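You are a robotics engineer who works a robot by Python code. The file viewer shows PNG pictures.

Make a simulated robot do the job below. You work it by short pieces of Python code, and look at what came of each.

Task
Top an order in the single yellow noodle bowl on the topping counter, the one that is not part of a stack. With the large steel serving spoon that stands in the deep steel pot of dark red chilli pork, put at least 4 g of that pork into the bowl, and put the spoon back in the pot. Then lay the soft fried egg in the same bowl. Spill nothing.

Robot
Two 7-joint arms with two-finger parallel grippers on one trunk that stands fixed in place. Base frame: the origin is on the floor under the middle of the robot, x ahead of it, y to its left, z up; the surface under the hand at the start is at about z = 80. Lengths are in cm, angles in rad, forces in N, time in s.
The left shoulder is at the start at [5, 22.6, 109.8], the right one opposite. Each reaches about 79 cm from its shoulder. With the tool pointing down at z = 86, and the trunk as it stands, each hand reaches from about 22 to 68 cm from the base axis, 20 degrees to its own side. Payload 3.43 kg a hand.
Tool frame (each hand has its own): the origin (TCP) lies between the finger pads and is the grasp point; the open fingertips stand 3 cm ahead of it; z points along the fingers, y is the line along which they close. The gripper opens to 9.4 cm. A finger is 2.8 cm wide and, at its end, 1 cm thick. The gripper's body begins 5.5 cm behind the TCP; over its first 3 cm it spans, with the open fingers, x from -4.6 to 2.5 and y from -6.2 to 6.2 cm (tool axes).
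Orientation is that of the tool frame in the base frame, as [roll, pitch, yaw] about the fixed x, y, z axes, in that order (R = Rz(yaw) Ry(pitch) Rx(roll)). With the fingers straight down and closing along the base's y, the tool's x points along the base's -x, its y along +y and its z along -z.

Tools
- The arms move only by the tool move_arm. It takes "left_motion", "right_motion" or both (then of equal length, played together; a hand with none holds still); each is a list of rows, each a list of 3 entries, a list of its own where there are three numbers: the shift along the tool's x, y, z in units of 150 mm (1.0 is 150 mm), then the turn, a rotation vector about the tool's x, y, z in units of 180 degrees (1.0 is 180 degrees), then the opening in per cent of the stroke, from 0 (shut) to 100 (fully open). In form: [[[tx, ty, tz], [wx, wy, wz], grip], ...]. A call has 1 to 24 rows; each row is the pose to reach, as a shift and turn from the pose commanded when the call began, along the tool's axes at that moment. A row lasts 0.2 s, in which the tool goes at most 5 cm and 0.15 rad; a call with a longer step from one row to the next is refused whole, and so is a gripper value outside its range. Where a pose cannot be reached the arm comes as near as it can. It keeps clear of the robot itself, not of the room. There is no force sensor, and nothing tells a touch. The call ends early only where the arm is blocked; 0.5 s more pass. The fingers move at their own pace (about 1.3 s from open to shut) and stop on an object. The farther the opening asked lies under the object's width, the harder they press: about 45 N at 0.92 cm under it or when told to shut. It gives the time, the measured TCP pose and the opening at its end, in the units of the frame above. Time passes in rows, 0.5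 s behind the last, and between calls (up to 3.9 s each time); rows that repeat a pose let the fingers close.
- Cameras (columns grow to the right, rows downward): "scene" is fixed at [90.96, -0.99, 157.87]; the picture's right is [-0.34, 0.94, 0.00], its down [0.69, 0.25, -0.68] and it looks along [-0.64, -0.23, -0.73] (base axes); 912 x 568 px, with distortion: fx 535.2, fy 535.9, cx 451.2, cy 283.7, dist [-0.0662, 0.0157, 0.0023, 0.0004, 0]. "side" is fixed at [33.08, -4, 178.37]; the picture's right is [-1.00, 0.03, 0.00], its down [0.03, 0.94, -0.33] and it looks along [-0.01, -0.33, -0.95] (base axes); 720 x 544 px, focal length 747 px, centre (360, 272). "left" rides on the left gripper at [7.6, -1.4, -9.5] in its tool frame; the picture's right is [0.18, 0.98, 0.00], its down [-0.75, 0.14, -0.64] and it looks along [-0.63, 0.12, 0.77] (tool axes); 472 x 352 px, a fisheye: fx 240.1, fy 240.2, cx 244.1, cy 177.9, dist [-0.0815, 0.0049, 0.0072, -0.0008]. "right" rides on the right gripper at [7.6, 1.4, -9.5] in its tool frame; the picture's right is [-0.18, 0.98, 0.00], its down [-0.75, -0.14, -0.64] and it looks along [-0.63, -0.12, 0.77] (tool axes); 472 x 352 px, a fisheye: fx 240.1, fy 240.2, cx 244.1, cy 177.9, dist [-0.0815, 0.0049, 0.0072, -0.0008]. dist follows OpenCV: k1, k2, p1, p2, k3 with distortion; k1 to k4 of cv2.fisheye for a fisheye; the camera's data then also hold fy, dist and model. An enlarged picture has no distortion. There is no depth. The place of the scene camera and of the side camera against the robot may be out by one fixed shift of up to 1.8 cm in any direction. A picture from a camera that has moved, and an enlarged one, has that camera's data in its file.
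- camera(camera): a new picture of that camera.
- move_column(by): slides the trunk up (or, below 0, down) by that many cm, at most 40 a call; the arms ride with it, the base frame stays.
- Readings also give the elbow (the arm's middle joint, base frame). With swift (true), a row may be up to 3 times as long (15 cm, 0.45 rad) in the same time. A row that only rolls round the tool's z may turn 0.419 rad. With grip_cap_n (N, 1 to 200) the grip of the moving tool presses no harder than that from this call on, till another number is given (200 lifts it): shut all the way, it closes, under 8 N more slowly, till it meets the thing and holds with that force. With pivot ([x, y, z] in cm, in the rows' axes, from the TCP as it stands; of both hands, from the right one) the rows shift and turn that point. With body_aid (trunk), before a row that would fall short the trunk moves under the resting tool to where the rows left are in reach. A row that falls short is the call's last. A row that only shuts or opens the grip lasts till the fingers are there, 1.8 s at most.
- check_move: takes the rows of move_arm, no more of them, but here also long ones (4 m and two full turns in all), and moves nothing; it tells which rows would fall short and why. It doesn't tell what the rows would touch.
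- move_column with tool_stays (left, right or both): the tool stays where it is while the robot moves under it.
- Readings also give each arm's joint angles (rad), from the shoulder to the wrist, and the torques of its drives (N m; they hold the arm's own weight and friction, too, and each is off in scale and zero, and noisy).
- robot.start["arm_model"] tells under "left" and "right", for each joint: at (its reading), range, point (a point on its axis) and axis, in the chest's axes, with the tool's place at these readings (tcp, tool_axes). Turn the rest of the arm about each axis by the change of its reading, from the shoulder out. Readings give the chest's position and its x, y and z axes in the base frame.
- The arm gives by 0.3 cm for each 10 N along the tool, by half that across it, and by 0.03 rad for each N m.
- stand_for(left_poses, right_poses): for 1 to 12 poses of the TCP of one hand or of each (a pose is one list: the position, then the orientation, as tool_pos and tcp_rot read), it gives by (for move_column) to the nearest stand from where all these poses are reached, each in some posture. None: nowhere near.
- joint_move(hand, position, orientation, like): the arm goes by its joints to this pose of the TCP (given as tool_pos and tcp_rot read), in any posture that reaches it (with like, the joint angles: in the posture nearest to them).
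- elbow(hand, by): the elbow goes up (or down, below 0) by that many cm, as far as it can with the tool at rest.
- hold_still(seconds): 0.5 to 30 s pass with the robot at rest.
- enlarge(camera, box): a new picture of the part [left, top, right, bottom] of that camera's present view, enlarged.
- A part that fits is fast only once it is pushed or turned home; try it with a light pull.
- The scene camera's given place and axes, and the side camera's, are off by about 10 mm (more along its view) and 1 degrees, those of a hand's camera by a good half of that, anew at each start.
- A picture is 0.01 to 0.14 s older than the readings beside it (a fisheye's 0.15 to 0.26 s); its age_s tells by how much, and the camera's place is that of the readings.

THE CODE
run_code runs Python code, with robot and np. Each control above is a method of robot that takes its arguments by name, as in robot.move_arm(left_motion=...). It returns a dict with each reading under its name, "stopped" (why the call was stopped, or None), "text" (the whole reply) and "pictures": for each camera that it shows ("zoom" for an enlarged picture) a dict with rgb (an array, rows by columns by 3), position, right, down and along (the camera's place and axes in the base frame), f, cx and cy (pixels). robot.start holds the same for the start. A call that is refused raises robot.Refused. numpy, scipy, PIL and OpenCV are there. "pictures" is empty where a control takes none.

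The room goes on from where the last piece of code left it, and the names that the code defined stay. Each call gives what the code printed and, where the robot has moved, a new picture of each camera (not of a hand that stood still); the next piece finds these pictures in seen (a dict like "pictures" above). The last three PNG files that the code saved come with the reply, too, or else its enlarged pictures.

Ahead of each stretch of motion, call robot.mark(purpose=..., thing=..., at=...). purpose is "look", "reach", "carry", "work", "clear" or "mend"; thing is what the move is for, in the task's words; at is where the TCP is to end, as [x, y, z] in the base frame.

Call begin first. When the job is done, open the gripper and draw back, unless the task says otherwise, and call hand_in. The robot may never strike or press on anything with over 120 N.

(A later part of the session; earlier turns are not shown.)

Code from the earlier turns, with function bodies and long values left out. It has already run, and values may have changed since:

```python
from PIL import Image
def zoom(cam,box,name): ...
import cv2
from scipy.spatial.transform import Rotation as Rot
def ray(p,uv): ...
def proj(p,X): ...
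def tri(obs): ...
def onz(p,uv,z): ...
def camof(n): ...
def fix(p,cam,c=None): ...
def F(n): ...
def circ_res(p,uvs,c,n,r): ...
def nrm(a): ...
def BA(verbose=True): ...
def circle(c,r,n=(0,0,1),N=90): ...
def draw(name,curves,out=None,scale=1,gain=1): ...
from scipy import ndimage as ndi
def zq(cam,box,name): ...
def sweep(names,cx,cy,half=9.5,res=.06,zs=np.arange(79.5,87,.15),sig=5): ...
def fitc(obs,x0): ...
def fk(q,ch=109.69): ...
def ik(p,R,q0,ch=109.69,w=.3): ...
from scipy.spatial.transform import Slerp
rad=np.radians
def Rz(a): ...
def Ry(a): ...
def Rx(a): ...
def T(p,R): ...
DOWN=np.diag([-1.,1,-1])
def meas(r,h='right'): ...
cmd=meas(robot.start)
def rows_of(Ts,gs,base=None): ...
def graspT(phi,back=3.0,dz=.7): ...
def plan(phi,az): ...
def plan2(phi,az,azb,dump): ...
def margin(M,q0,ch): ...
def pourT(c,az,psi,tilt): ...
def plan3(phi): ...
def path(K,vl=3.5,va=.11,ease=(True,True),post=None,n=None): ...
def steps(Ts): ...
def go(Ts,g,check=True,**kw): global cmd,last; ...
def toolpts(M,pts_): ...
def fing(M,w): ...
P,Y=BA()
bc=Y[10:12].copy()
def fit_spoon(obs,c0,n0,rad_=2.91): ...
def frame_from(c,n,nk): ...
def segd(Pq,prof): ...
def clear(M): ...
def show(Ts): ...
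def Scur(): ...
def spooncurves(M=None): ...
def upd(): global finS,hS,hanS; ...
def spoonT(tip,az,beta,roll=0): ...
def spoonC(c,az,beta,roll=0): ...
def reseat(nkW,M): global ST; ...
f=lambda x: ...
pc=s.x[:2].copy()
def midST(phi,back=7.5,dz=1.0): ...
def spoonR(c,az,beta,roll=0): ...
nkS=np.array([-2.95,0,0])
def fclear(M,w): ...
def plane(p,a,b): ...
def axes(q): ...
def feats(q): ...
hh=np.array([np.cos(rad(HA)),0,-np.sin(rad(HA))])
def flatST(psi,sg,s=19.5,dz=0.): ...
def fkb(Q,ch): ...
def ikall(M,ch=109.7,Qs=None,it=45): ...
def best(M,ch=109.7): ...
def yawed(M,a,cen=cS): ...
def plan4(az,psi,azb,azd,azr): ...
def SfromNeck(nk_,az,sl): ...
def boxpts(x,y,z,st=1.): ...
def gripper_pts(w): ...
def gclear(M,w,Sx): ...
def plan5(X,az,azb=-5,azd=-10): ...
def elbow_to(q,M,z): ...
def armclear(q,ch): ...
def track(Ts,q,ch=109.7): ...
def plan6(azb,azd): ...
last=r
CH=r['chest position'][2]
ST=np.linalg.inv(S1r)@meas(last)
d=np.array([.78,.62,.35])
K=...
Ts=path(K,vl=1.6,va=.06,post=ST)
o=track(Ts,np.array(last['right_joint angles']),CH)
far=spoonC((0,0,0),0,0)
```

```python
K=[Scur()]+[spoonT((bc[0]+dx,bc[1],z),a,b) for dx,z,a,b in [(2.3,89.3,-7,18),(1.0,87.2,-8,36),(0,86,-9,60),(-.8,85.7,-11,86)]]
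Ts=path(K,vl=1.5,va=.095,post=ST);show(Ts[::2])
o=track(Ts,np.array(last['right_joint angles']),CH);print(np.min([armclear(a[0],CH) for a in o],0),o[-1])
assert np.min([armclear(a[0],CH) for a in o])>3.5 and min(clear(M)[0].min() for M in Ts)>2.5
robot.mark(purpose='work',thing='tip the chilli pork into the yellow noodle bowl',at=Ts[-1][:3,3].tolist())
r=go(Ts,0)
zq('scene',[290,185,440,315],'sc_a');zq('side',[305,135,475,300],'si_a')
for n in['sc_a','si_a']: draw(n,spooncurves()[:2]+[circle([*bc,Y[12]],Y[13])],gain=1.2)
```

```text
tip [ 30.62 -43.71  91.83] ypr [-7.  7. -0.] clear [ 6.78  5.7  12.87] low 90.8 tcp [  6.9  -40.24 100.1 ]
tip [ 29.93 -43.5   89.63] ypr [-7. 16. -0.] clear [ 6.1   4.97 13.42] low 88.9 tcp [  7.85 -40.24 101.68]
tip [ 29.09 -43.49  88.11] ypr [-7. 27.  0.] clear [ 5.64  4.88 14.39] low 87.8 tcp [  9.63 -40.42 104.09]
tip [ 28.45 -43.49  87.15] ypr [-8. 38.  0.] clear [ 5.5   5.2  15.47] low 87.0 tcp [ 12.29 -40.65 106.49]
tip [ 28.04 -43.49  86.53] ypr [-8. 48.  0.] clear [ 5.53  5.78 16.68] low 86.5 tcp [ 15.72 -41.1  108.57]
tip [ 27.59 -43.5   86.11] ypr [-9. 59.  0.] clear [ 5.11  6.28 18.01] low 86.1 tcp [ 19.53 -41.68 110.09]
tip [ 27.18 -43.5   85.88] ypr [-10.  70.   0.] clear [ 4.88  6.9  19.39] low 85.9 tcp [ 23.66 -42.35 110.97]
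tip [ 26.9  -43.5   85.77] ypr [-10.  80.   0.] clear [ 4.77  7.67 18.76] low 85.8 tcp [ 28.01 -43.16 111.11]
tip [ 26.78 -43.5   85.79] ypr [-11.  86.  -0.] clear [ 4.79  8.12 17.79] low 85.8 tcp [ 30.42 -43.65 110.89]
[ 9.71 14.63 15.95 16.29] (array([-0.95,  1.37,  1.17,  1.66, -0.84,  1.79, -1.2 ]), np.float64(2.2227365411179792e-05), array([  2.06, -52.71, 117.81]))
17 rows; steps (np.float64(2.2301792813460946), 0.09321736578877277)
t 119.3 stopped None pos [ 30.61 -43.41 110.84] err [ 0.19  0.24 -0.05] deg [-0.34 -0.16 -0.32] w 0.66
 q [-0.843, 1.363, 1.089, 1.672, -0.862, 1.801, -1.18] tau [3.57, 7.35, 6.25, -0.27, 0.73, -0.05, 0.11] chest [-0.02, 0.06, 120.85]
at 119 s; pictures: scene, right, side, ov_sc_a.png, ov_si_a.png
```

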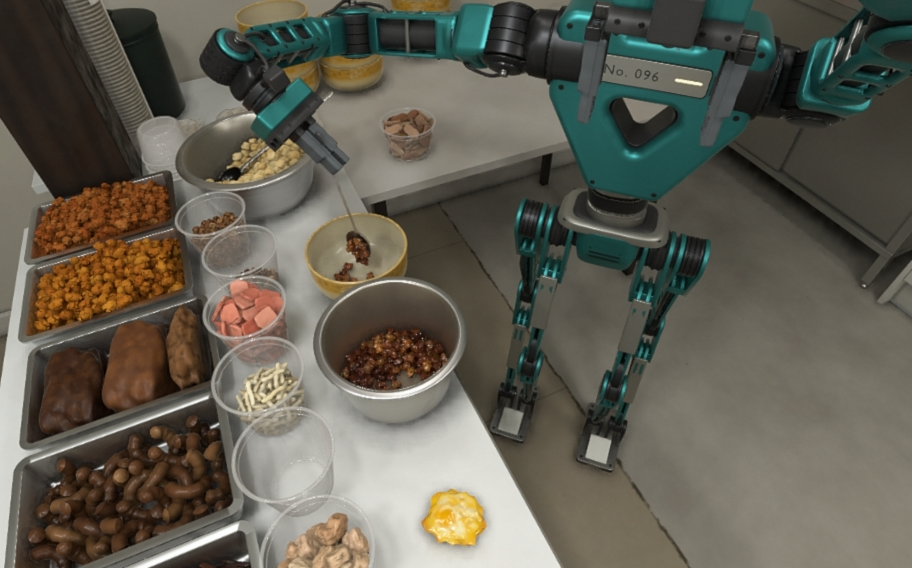

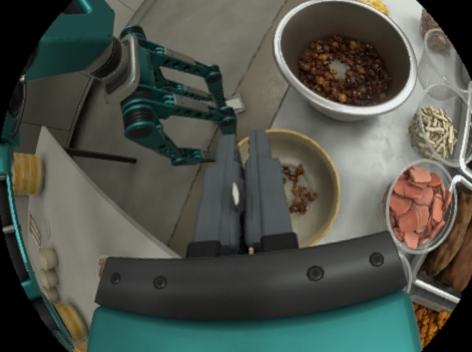

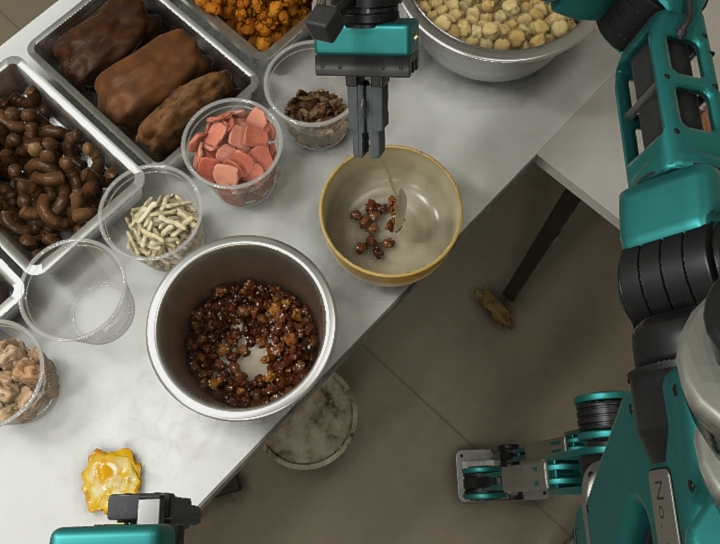

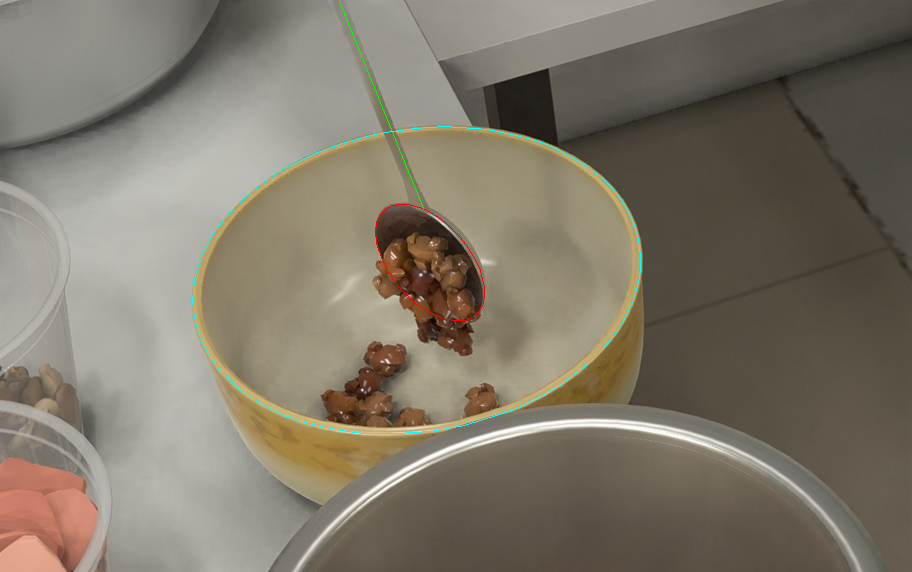

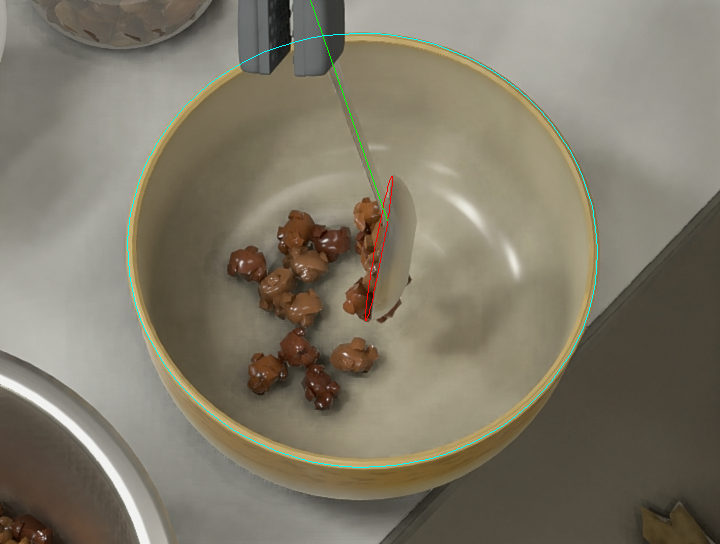

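```python
for b,a in[(105,-15),(112,-20),(120,-25),(112,-35),(120,-45)]:
    K=[Scur(),spoonT((bc[0]-1.6,bc[1],85.6),a,b)];Ts=path(K,vl=1.5,va=.095,post=ST)
    o=track(Ts,np.array(last['right_joint angles']),CH);p,R,js=fk(o[-1][0],CH)
    print(b,a,Ts[-1][:3,3],js[5],o[-1],clear(Ts[-1]),robot.check_move(right_motion=rows_of(Ts,[0]*len(Ts)))['text'])
zq('scene',[330,222,390,290],'sc_b');draw('sc_b',[],gain=1.2)
```

```text
105 -15 [ 37.33 -45.98 108.24] [ 40.45 -60.7  119.84] (array([-0.95,  1.81,  0.71,  1.17, -0.52,  1.81, -1.3 ]), np.float64(0.00012383748809386506), array([ 12.75, -51.78, 124.52])) (array([ 4.69,  8.77, 14.55]), np.float64(85.68693332436601)) every row is in reach
112 -20 [ 39.59 -47.87 106.66] [ 42.68 -63.28 117.34] (array([-0.99,  2.15,  0.1 ,  0.9 ,  0.03,  1.85, -1.56]), np.float64(0.007297692644004909), array([ 20.14, -47.87, 128.44])) (array([ 4.68,  8.22, 13.84]), np.float64(85.683446546911)) every row is in reach
120 -25 [ 41.68 -50.22 104.47] [ 42.77 -65.11 115.32] (array([-1.15,  2.22,  0.  ,  0.74,  0.26,  1.91, -1.52]), np.float64(2.037106379773834), array([ 22.58, -46.78, 126.49])) (array([ 4.68,  6.92, 13.28]), np.float64(85.67794228634058)) right hand would fall short: row 8, 9 (row 8: joint 1 at its end (1 is at the shoulder); short by 1.3 cm and 0.052 rad; no clear posture reaches the last pose from here; it does with the tool turned by [-0.192, -0.105, -0.122] rad about the base axes; with body_aid the robot looks for a place from which the rows are in reach)
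112 -35 [ 37.99 -51.24 106.66] [ 37.   -66.93 117.34] (array([-0.95,  1.81,  0.55,  0.97, -0.34,  1.76, -1.2 ]), np.float64(0.00017072456119144265), array([ 12.61, -51.85, 124.17])) (array([ 4.68,  7.95, 14.91]), np.float64(85.683446546911)) every row is in reach
120 -45 [ 38.44 -55.19 104.47] [ 35.49 -71.21 114.09] (array([-1.15,  2.04,  0.01,  0.67,  0.35,  1.87, -1.37]), np.float64(0.2889331856333868), array([ 18.49, -49.59, 124.67])) (array([ 4.68,  6.61, 13.66]), np.float64(85.6779422863406)) every row is in reach
at 121 s; pictures: scene, side, ov_sc_b.png
```

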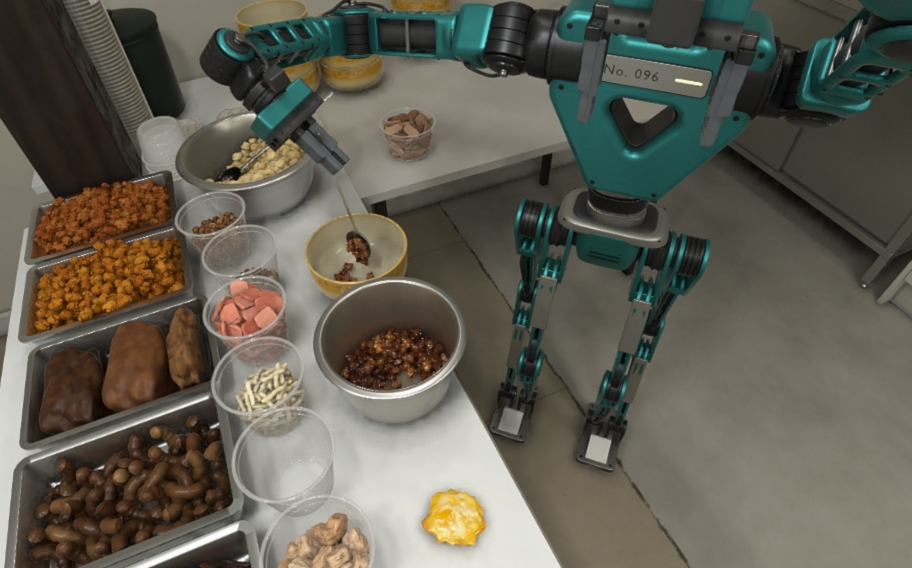

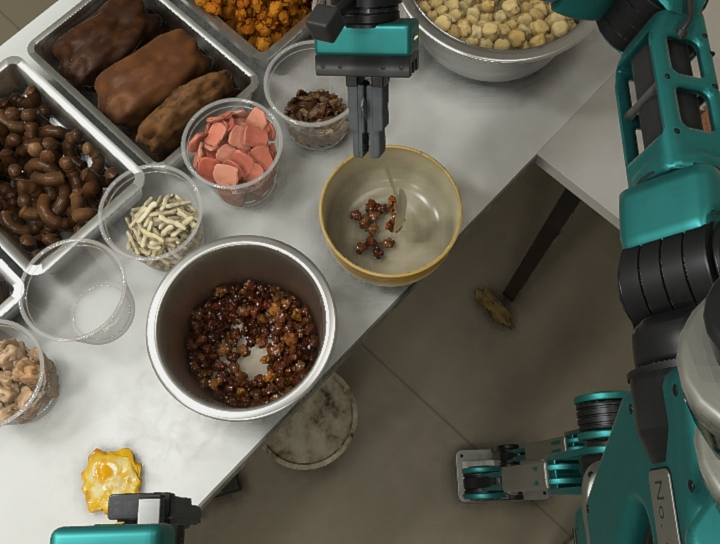

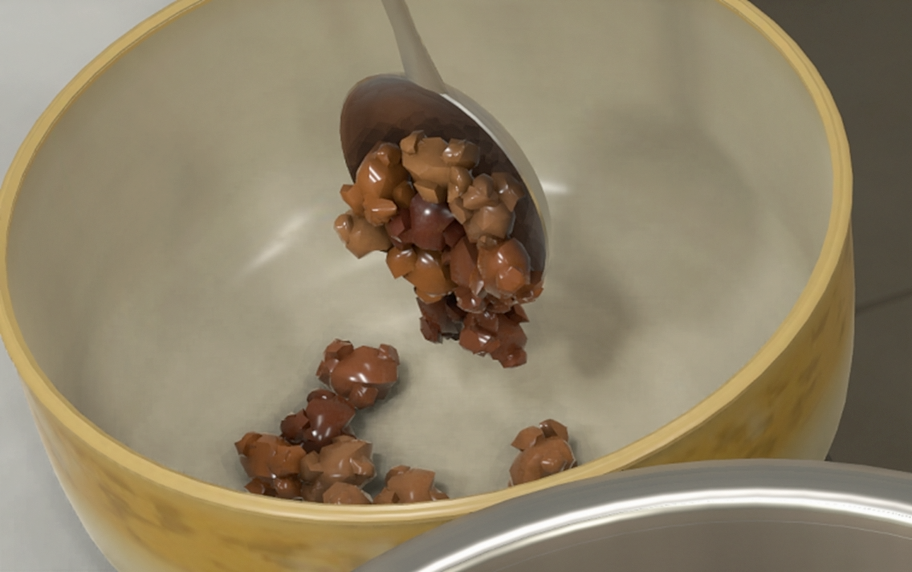

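```python
K=[Scur(),spoonT((bc[0]-1.8,bc[1]+.3,85.6),-30,112)];Ts=path(K,vl=1.5,va=.12,post=ST)
robot.mark(purpose='work',thing='tip the chilli pork into the yellow noodle bowl',at=Ts[-1][:3,3].tolist())
r=go(Ts,0)
zq('scene',[310,205,410,300],'sc_a');zq('side',[305,135,475,300],'si_a')
for n in['sc_a','si_a']: draw(n,spooncurves()[:2]+[circle([*bc,Y[12]],Y[13])],gain=1.2)
```

```text
7 rows; steps (np.float64(2.1406762681063105), 0.10775947057822312)
t 122.6 stopped None pos [ 38.42 -49.67 106.62] err [-0.    0.2  -0.04] deg [-0.37 -0.06 -0.17] w 0.66
 q [-0.977, 1.861, 0.534, 0.976, -0.316, 1.773, -1.253] tau [8.2, 7.22, 5.39, -2.57, 0.86, 0.48, 0.02] chest [0.06, 0.05, 120.8]
at 123 s; pictures: scene, right, side, ov_sc_a.png, ov_si_a.png
```

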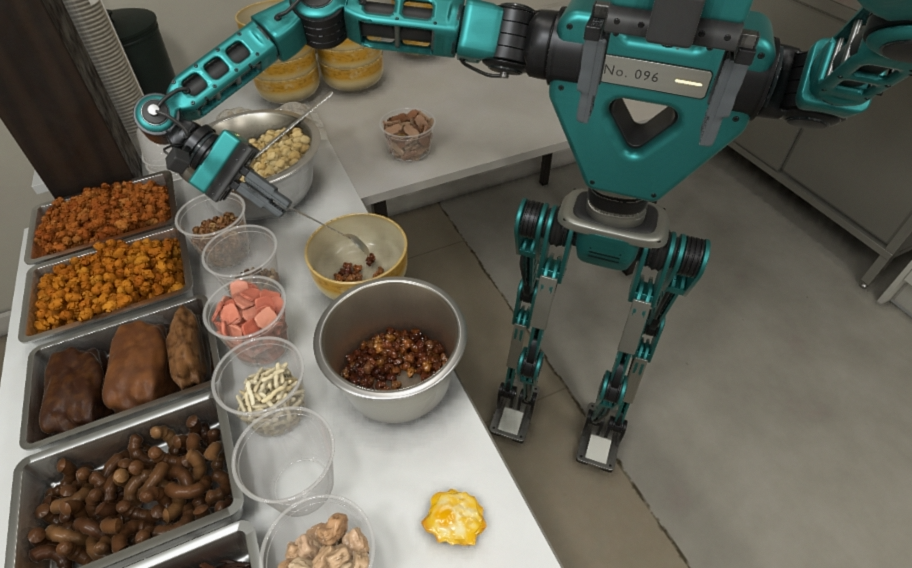

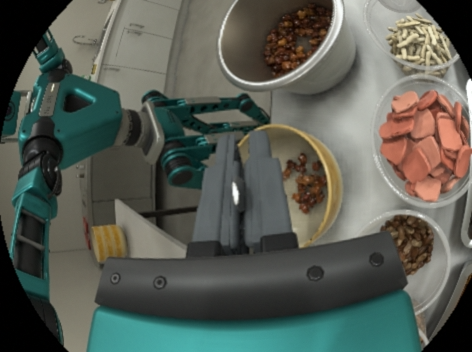

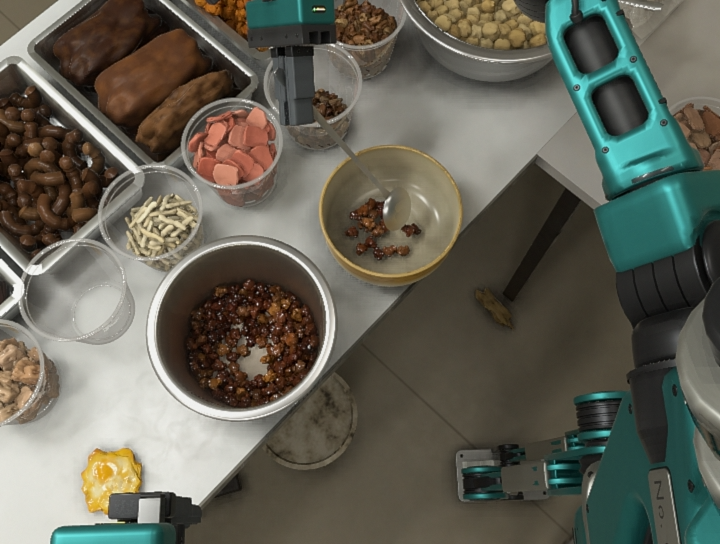

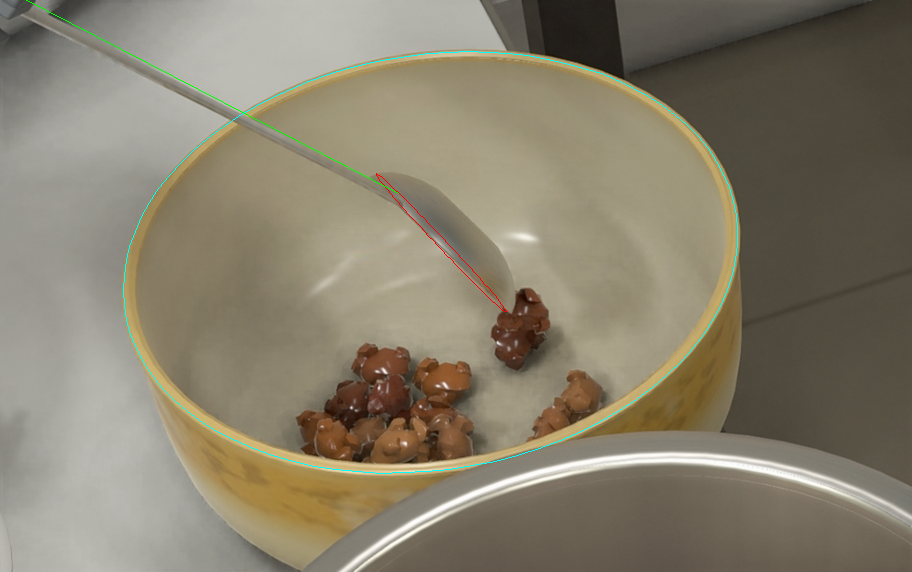

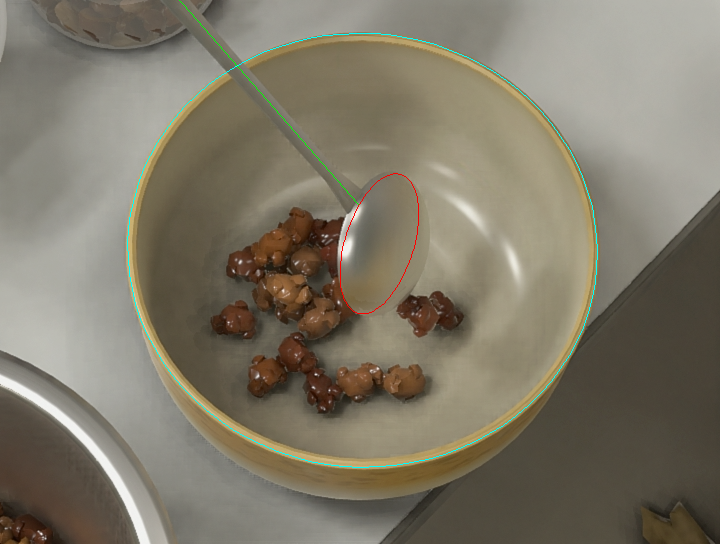

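```python
Si=np.linalg.inv(meas(last)@np.linalg.inv(ST))
for a,b in [((512,340),(420,314)),((531,310),(446,310)),((582,393),(404,381)),((380,364),(297,226)),((398,440),(287,288))]:
    X,e=tri([(F('sc_a'),a),(F('si_a'),b)]);print(X,e[0].round(2),(Si@np.r_[X,1])[:3])
```

```text
[ 24.97 -42.88  82.48] 0.04 [ 6.11 -0.26  0.25]
[ 23.88 -42.76  82.94] 0.05 [ 6.05 -0.7  -0.85]
[ 25.73 -40.11  81.74] 0.0 [ 7.06  2.52 -0.15]
[ 30.   -45.12  85.67] 0.52 [1.13 0.31 4.18]
[ 30.56 -44.08  82.87] 0.02 [3.74 1.5  5.17]
at 123 s; pictures: none, as the robot has not moved
```

```python
print(Scur()[:3,3])
K=[Scur(),spoonC((27.6,-43.2,91),-18,88),spoonC((29,-42,94),-10,64)];Ts=path(K,vl=2.5,va=.125,post=ST,ease=(True,False));show(Ts[1::2])
o=track(Ts,np.array(last['right_joint angles']),CH);print(np.min([armclear(a[0],CH) for a in o],0),o[-1])
robot.mark(purpose='carry',thing='large steel serving spoon back to the pot',at=Ts[-1][:3,3].tolist())
r=go(Ts,0)
zq('scene',[300,195,420,305],'sc_a');zq('side',[305,135,475,300],'si_a')
for n in['sc_a','si_a']: draw(n,spooncurves()[:2]+[circle([*bc,Y[12]],Y[13])],gain=1.2)
```

```text
[ 26.76 -43.77  88.38]
tip [ 26.21 -43.32  86.22] ypr [153.  74. 180.] clear [ 5.22  8.94 16.04] low 86.2 tcp [ 37.08 -48.16 108.61]
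tip [ 27.13 -43.31  87.38] ypr [158.  86. 179.] clear [ 6.31  9.78 17.98] low 87.4 tcp [ 34.03 -45.37 111.7 ]
tip [ 28.23 -43.1   88.78] ypr [-16.  82.  -0.] clear [ 6.12  9.99 20.3 ] low 88.8 tcp [ 30.36 -43.1  114.05]
tip [ 29.55 -42.58  90.45] ypr [-12.  70.  -0.] clear [ 5.95 10.32 22.58] low 90.4 tcp [ 26.39 -41.32 115.58]
[17.48 19.59 21.86 25.63] (array([-0.82,  1.08,  1.44,  2.02, -0.88,  1.81, -1.17]), np.float64(4.6314523873939174e-05), array([ -4.1 , -50.25, 112.05]))
9 rows; steps (np.float64(2.611571275767757), 0.11354027747978583)
t 125.1 stopped None pos [ 24.39 -40.6  115.8 ] err [ 0.01  0.03 -0.21] deg [ 0.06 -0.06  0.15] w 0.66
 q [-0.517, 1.042, 1.271, 2.026, -0.949, 1.929, -1.07] tau [2.04, 8.6, 4.47, 0.55, 0.42, -0.57, 0.05] chest [0.11, 0.03, 120.84]
at 125 s; pictures: scene, right, side, ov_sc_a.png, ov_si_a.png
```

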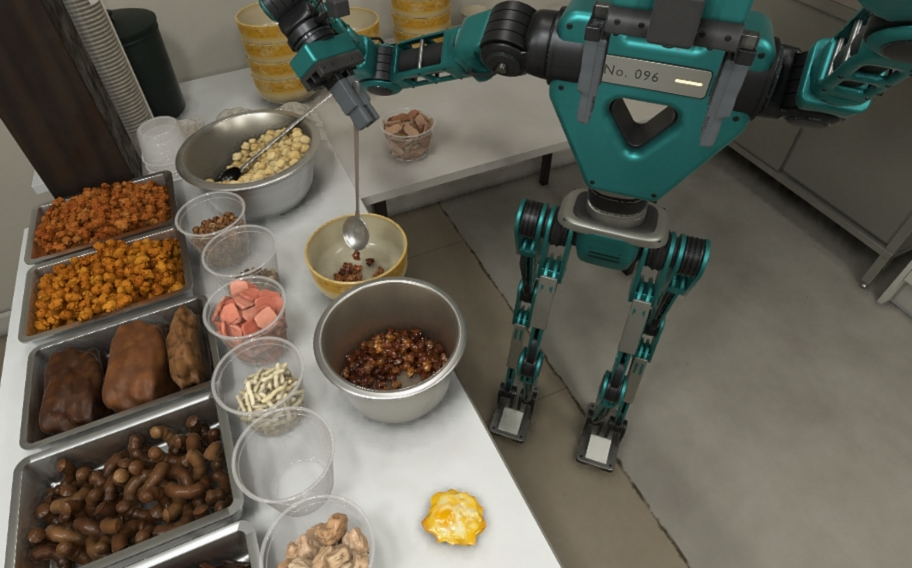

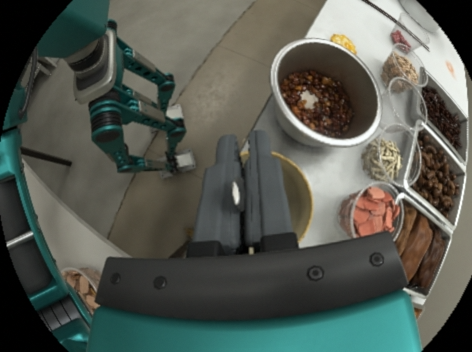

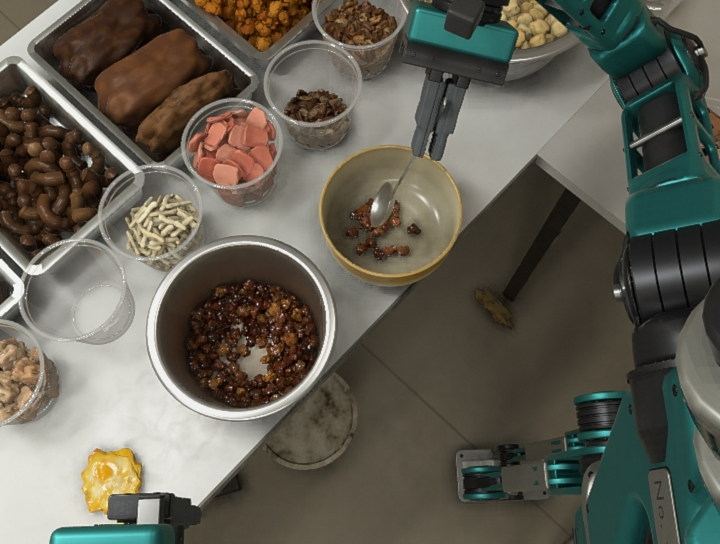

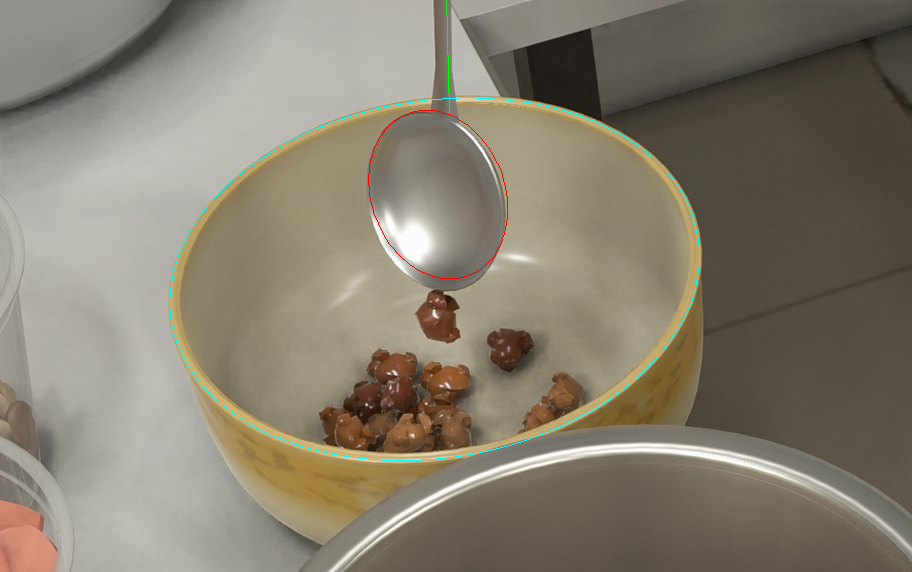

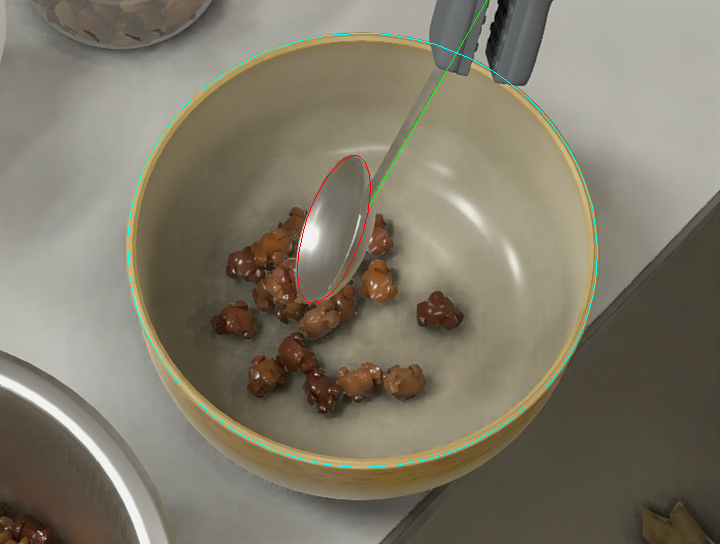

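```python
Si=np.linalg.inv(meas(last)@np.linalg.inv(ST))
for b in [(286,285),(320,320)]:
    X,e=tri([(F('sc_a'),(438,317)),(F('si_a'),b)]);print(X,e[0].round(2),(Si@np.r_[X,1])[:3])
K=[Scur(),spoonC((30,-41.3,96.3),-6,40),spoonC((33.5,-38.6,97.6),-2,22),spoonC((40,-33.5,97.8),1,15),spoonC((46.5,-28.6,96.3),3,15),spoonC((48.9,-27.3,91.5),3,17),spoonC((49.3,-27.2,87.6),3,19)]
Ts=path(K,vl=2.4,va=.12,post=ST,ease=(False,True));show(Ts[1::2]);show(Ts[-1:])
o=track(Ts,np.array(last['right_joint angles']),CH);print(np.min([armclear(a[0],CH) for a in o],0),o[-1],max(a[1] for a in o))
print(np.min([gclear(M,.6,far) for M in Ts],0))
assert np.min([armclear(a[0],CH) for a in o])>3.5 and min(clear(M)[0].min() for M in Ts)>1.5
robot.mark(purpose='carry',thing='large steel serving spoon back to the pot',at=Ts[-1][:3,3].tolist())
r=go(Ts,0)
zq('scene',[300,200,480,420],'sc_a');zq('side',[150,200,430,410],'si_a')
for n in['sc_a','si_a']: draw(n,spooncurves(),gain=1.2)
```

```text
[ 30.75 -41.53  89.76] 0.12 [ 4.36  0.77 -0.22]
[ 29.61 -41.41  88.4 ] 0.96 [ 5.09  0.69 -1.84]
tip [ 31.2  -42.    93.14] ypr [-8. 50. -0.] clear [ 6.5  11.09 23.54] low 93.1 tcp [ 19.72 -39.86 115.65]
tip [ 32.64 -41.29  94.82] ypr [-5. 37.  0.] clear [ 6.98 11.24 22.06] low 94.7 tcp [ 16.1  -39.18 113.94]
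tip [ 35.81 -39.    96.43] ypr [-2. 23.  0.] clear [ 5.08  9.87 19.59] low 96.0 tcp [ 15.09 -37.62 111.  ]
tip [ 39.45 -36.12  96.89] ypr [-0. 17.  0.] clear [ 3.43  6.66 17.98] low 96.2 tcp [ 17.32 -35.46 109.28]
tip [ 43.4  -32.98  97.03] ypr [ 1. 15. -0.] clear [ 3.79  5.21 17.44] low 96.3 tcp [ 20.84 -32.91 108.61]
tip [ 47.43 -29.77  96.32] ypr [ 3. 15.  0.] clear [ 6.15  6.52 14.76] low 95.6 tcp [ 24.87 -30.27 107.9 ]
tip [ 50.4  -27.81  94.25] ypr [ 3. 15. -0.] clear [ 6.15  6.62 11.52] low 93.5 tcp [ 27.93 -28.44 105.99]
tip [ 51.86 -27.1   89.39] ypr [ 3. 18.  0.] clear [4.02 3.85 7.07] low 88.8 tcp [ 29.86 -27.71 101.98]
tip [ 52.05 -27.06  86.65] ypr [ 3. 19. -0.] clear [3.38 2.08 4.95] low 86.1 tcp [ 30.35 -27.64  99.78]
tip [ 52.05 -27.06  86.65] ypr [ 3. 19. -0.] clear [3.38 2.08 4.95] low 86.1 tcp [ 30.35 -27.64  99.78]
[ 6.96 19.98 21.34  9.48] (array([-0.46,  0.37,  0.68,  2.31, -1.49,  1.42, -2.08]), np.float64(7.246551347348643e-06), array([ -5.94, -34.73,  95.18])) 0.006435014804644444
[106.33   4.98   8.03]
18 rows; steps (np.float64(2.4949626365251696), 0.13789345627258318)
t 129.3 stopped None pos [ 30.38 -27.68  99.82] err [ 0.03 -0.04  0.04] deg [ 0.13  0.15 -0.17] w 0.66
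 q [-0.478, 0.403, 0.672, 2.314, -1.478, 1.386, -2.072] tau [1.12, 4.31, 2.58, 3.95, 0.76, -0.76, 0.01] chest [0.08, 0.04, 120.79]
at 129 s; pictures: scene, right, side, ov_sc_a.png, ov_si_a.png
```

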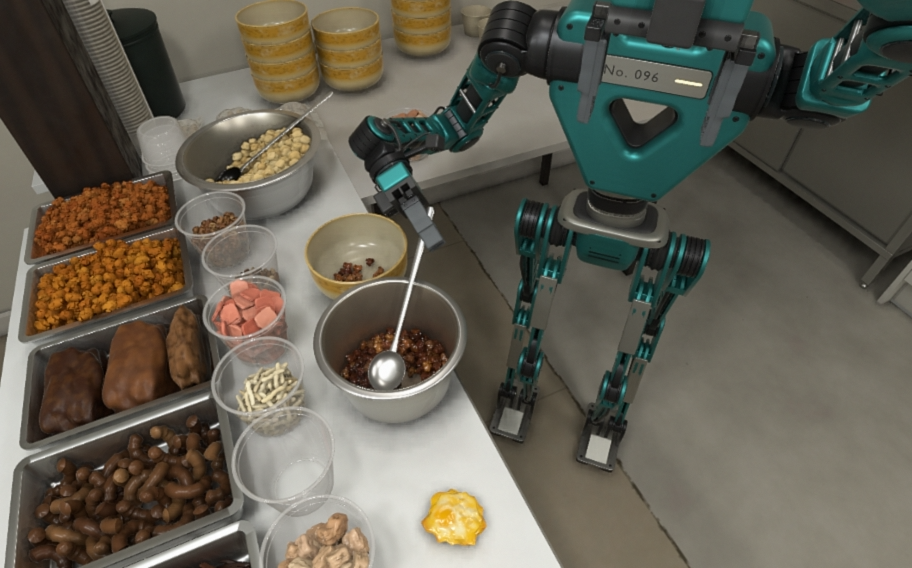

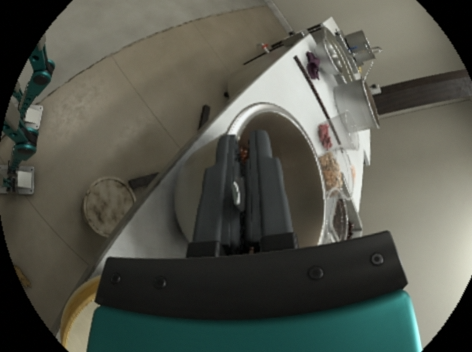

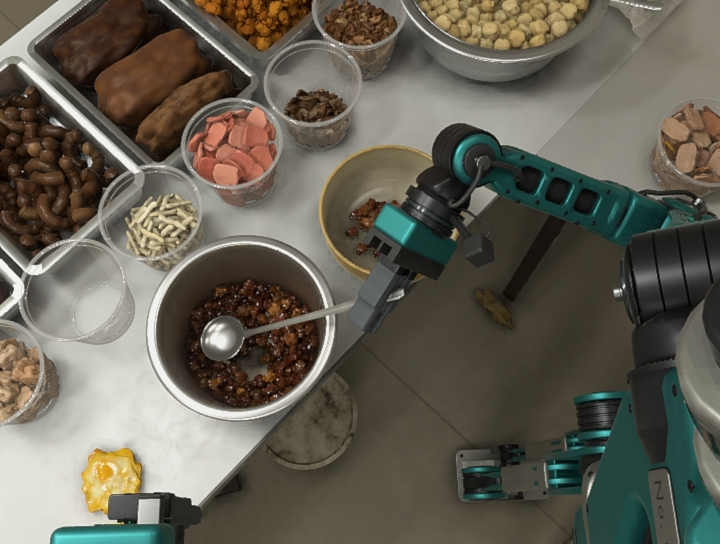

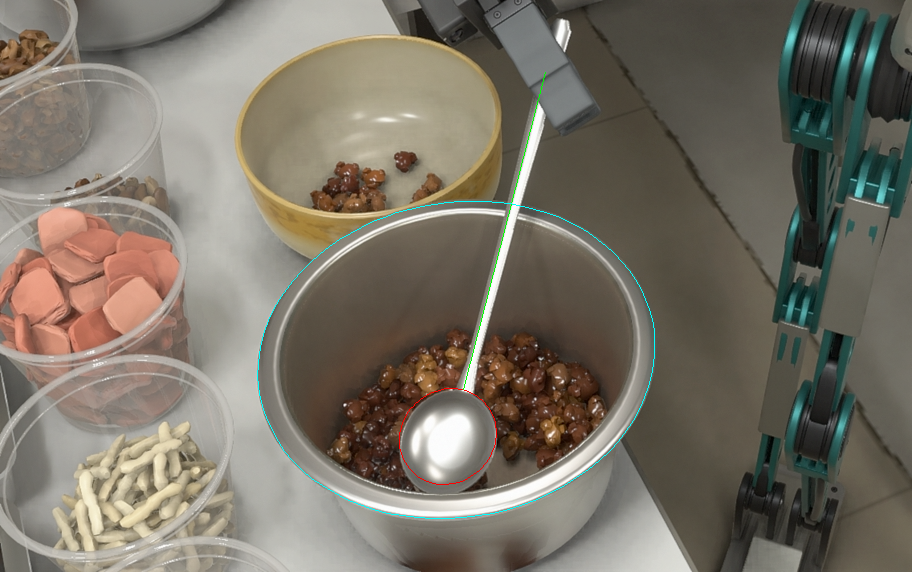

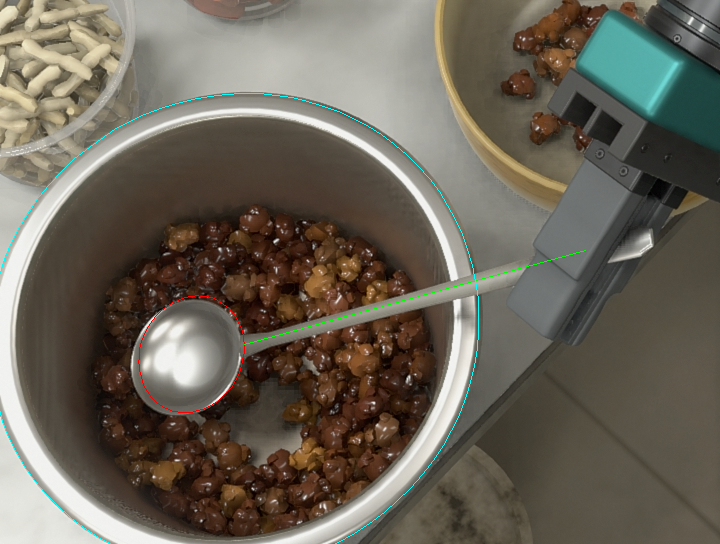

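```python
XX,YY,H,Q,O=sweep(['si_egg','sc_egg','r_egg'],64.4,-10.3,half=6,res=.04,zs=np.arange(79.5,84,.08),sig=7)
p=F('si_egg');im=p['rgb'].astype(int);m=((im[...,0]-im[...,2])>45).astype('uint8');m=ndi.binary_fill_holes(m).astype('uint8')
cn=max(cv2.findContours(m,cv2.RETR_EXTERNAL,cv2.CHAIN_APPROX_NONE)[0],key=len)[:,0]
OL=np.array([onz(p,u+.5,80.9) for u in cn[::3]])[:,:2];mo=cv2.moments(OL.astype('float32'));ec=np.array([mo['m10'],mo['m01']])/mo['m00'];print('centre',ec,'area',mo['m00'])
for a in range(0,180,10):
    d=np.array([np.cos(rad(a)),np.sin(rad(a))]);n_=np.array([-d[1],d[0]]);u=(OL-ec)@d;v=(OL-ec)@n_;k=np.abs(v)<1.45
    print(a,'width %.2f'%(u[k].max()-u[k].min()),'mid %.2f'%((u[k].max()+u[k].min())/2),'contacts at %.2f %.2f'%(v[k][u[k].argmax()],v[k][u[k].argmin()]))
hm=cv2.applyColorMap(np.clip((H-80)/3*255,0,255).astype('uint8'),cv2.COLORMAP_JET)[...,::-1].copy();hm[Q<.6]=0
Image.fromarray(np.hstack([np.clip(O,0,255).astype('uint8'),hm])).resize((1200,600)).save('hm.png')
for j in range(25,H.shape[0]-20,25): print('%.1f'%YY[j,0],' '.join('%4.1f'%H[j,i] if Q[j,i]>.6 else '  - ' for i in range(25,H.shape[1]-20,25)))
```

```text
centre [ 64.53 -10.42] area 51.170170594351475
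0 width 7.95 mid 0.01 contacts at -0.99 0.36
10 width 7.93 mid -0.09 contacts at 0.20 -1.26
20 width 8.06 mid -0.18 contacts at -0.47 -0.54
30 width 8.27 mid -0.12 contacts at 1.41 0.12
40 width 8.56 mid 0.10 contacts at 1.28 -1.21
50 width 8.90 mid 0.08 contacts at 0.50 -0.77
60 width 8.99 mid 0.06 contacts at -0.20 -0.00
70 width 8.86 mid 0.02 contacts at -0.99 0.50
80 width 8.63 mid 0.06 contacts at 1.32 1.11
90 width 8.61 mid 0.23 contacts at 0.61 1.10
100 width 8.99 mid 0.08 contacts at -0.18 -1.38
110 width 9.12 mid -0.08 contacts at -0.98 -0.73
120 width 8.92 mid -0.23 contacts at -1.41 0.09
130 width 8.81 mid -0.22 contacts at -0.18 0.81
140 width 8.61 mid -0.20 contacts at -0.75 0.54
150 width 8.35 mid -0.17 contacts at 0.19 1.23
160 width 8.07 mid -0.05 contacts at -0.28 -0.36
170 width 8.06 mid -0.07 contacts at 0.34 0.29
-5.3   -    -    -    -    -    -    -    -    -    -    - 
-6.3   -    -    -  81.3 80.5 80.8 80.6 81.0   -    -    - 
-7.3   -    -  80.9 80.9 81.5   -  81.3 81.4 81.2   -    - 
-8.3   -    -  80.9 81.5 81.5   -  81.6 81.3 81.0   -    - 
-9.3   -  80.9 81.1 81.7 81.8 81.9 81.9 81.7 81.5 81.4   - 
-10.3   -  80.8   -  81.7 81.8 81.8   -  81.8 79.7 81.3   - 
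-11.3   -  80.7 81.0 81.7 81.9 81.7 83.7   -  81.7 81.3   - 
-12.3   -  80.7 80.7   -  81.8 81.8 81.4 81.7   -  81.2   - 
-13.3   -    -  81.3 81.1 81.7 81.5 81.7 82.0 81.3   -    - 
-14.3   -    -    -  80.9 80.9 81.0 81.1 81.2 81.1   -    - 
-15.3   -    -    -    -    -    -    -    -    -    -    -
at 129 s; pictures: hm.png
```

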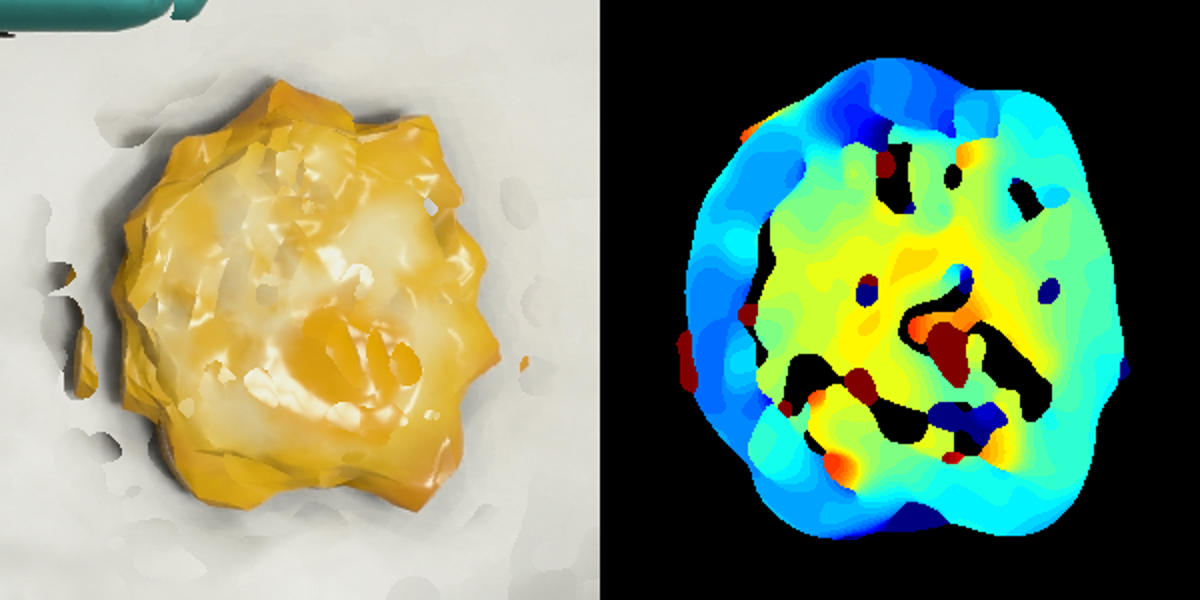

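```python
S_end=spoonC((49.2,-27.2,85.1),3,21.3);M_end=S_end@ST;show([M_end])
def eggT(c,ztip,yaw,th,dx=.35):
    R0=Rz(yaw)@DOWN;R=R0@Ry(th)
    low=np.array([c[0],c[1],0])+R0[:,0]*dx-R[:,2]*3
    M=T(low,R);M[2,3]+=ztip-toolpts(M,[(-1.35,0,2.97),(1.35,0,2.97)])[:,2].min();return M
def armobs(q,ch,obs):
    p,R,js=fk(q,ch);pts_=np.vstack([np.linspace(js[1],js[3],12),np.linspace(js[3],js[5],14),np.linspace(js[5],p-R[:,2]*9,5)])
    return np.array([np.linalg.norm(pts_[:,None]-v[None],axis=2).min()-5.5 for v in obs])
def obs2(ch): return [toolpts(S_end,[nkS-hh*s for s in np.arange(10,23.6,.7)]),circle([*pc,93],11.4),circle([*bc,88.7],9.4),np.vstack([np.linspace([43.5,-5.3,ch+10.8],[43.5,-5.3,ch+26],10)])]
R1=T(M_end[:3,3]-6.5*M_end[:3,2],M_end[:3,:3])
for yaw,th,ch2 in[(-113,13,107.9),(-113,10,106),(-113,16,109.8),(67,-13,107.9),(-5,-12,112)]:
    Ge=eggT(ec,80.3,yaw,th);dz=CH-ch2
    Hv=Ge.copy();Hv[2,3]+=dz+5.5
    sl=Slerp([0,1],Rot.from_matrix([R1[:3,:3],Ge[:3,:3]]))
    K=[M_end,R1,T([33,-35,109],sl(.2).as_matrix()),T([47,-25,110],sl(.62).as_matrix()),Hv];Tp=path(K,vl=5,va=.25)
    o=track(Tp,np.array(last['right_joint angles']),CH);Ge2=Ge.copy();Ge2[2,3]+=dz
    o2=track([Ge2],o[-1][0],CH)[0]
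    print(yaw,th,'turn %.0f'%np.degrees(Rot.from_matrix(R1[:3,:3].T@Ge[:3,:3]).magnitude()),Ge[:3,3],'err %.2f'%max(a[1] for a in o),np.min([armobs(a[0],CH,obs2(CH)) for a in o[2:]],0),np.min([gclear(M,6,S_end) for M in Tp[2:]],0))
    print('    at egg',o2[0],'%.2f'%o2[1],o2[2]-[0,0,dz],armobs(o2[0],ch2,obs2(ch2)))
    print('   ',robot.check_move(right_motion=rows_of(K+[Ge2],[50]*6))['text'])
```

```text
tip [ 51.91 -27.06  84.04] ypr [ 3. 21. -0.] clear [3.09 0.59 3.43] low 83.6 tcp [ 30.76 -27.62  98.03]
-113 13 turn 72 [ 64.41 -10.72  83.5 ] err 9.63 [ 9.2  13.99 14.   15.05] [ 2.37  9.46 10.02]
    at egg [-1.15  2.57  0.8   1.51 -1.05  0.61 -0.52] 11.37 [ 29.56 -37.91 117.3 ] [10.53 -2.78 18.47 17.78]
    every row is in reach
-113 10 turn 74 [ 64.47 -10.58  83.46] err 9.80 [ 9.15 15.36 13.92 14.23] [2.35 9.44 9.95]
    at egg [-1.15  2.57  0.85  1.5  -1.09  0.69 -0.49] 11.27 [ 29.56 -37.85 115.49] [ 8.97 -3.23 17.65 16.64]
    every row is in reach
-113 16 turn 70 [ 64.35 -10.86  83.53] err 9.59 [ 9.26 12.46 14.11 15.91] [ 2.41  9.5  10.12]
    at egg [-1.15  2.57  0.75  1.53 -1.    0.54 -0.56] 11.61 [ 29.55 -37.97 119.12] [11.56 -2.17 19.14 18.91]
    every row is in reach
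67 -13 turn 134 [ 64.13 -11.36  83.5 ] err 9.34 [ 9.52 12.51 12.65 11.07] [ 2.71  9.36 10.3 ]
    at egg [ 1.8   0.32 -2.23  1.35 -1.57  0.73 -3.  ] 8.87 [ 33.83 -30.71 113.35] [ 6.39  1.16 18.21 14.15]
    right hand would fall short: row 5, 6 (row 5: joint 7 at its end (1 is at the shoulder); short by 19.7 cm and 0.75 rad; another posture of the arm reaches the last pose; with body_aid the robot looks for a place from which the rows are in reach)
-5 -12 turn 86 [ 63.56 -10.33  83.49] err 11.07 [ 9.42 11.17 14.39 13.06] [ 2.63  7.44 10.18]
    at egg [-1.15  2.57  0.76  1.63 -1.45  0.58 -2.09] 13.24 [ 29.55 -37.96 121.34] [11.68 -0.93 20.58 17.65]
    every row is in reach
at 138 s; pictures: scene, side
```

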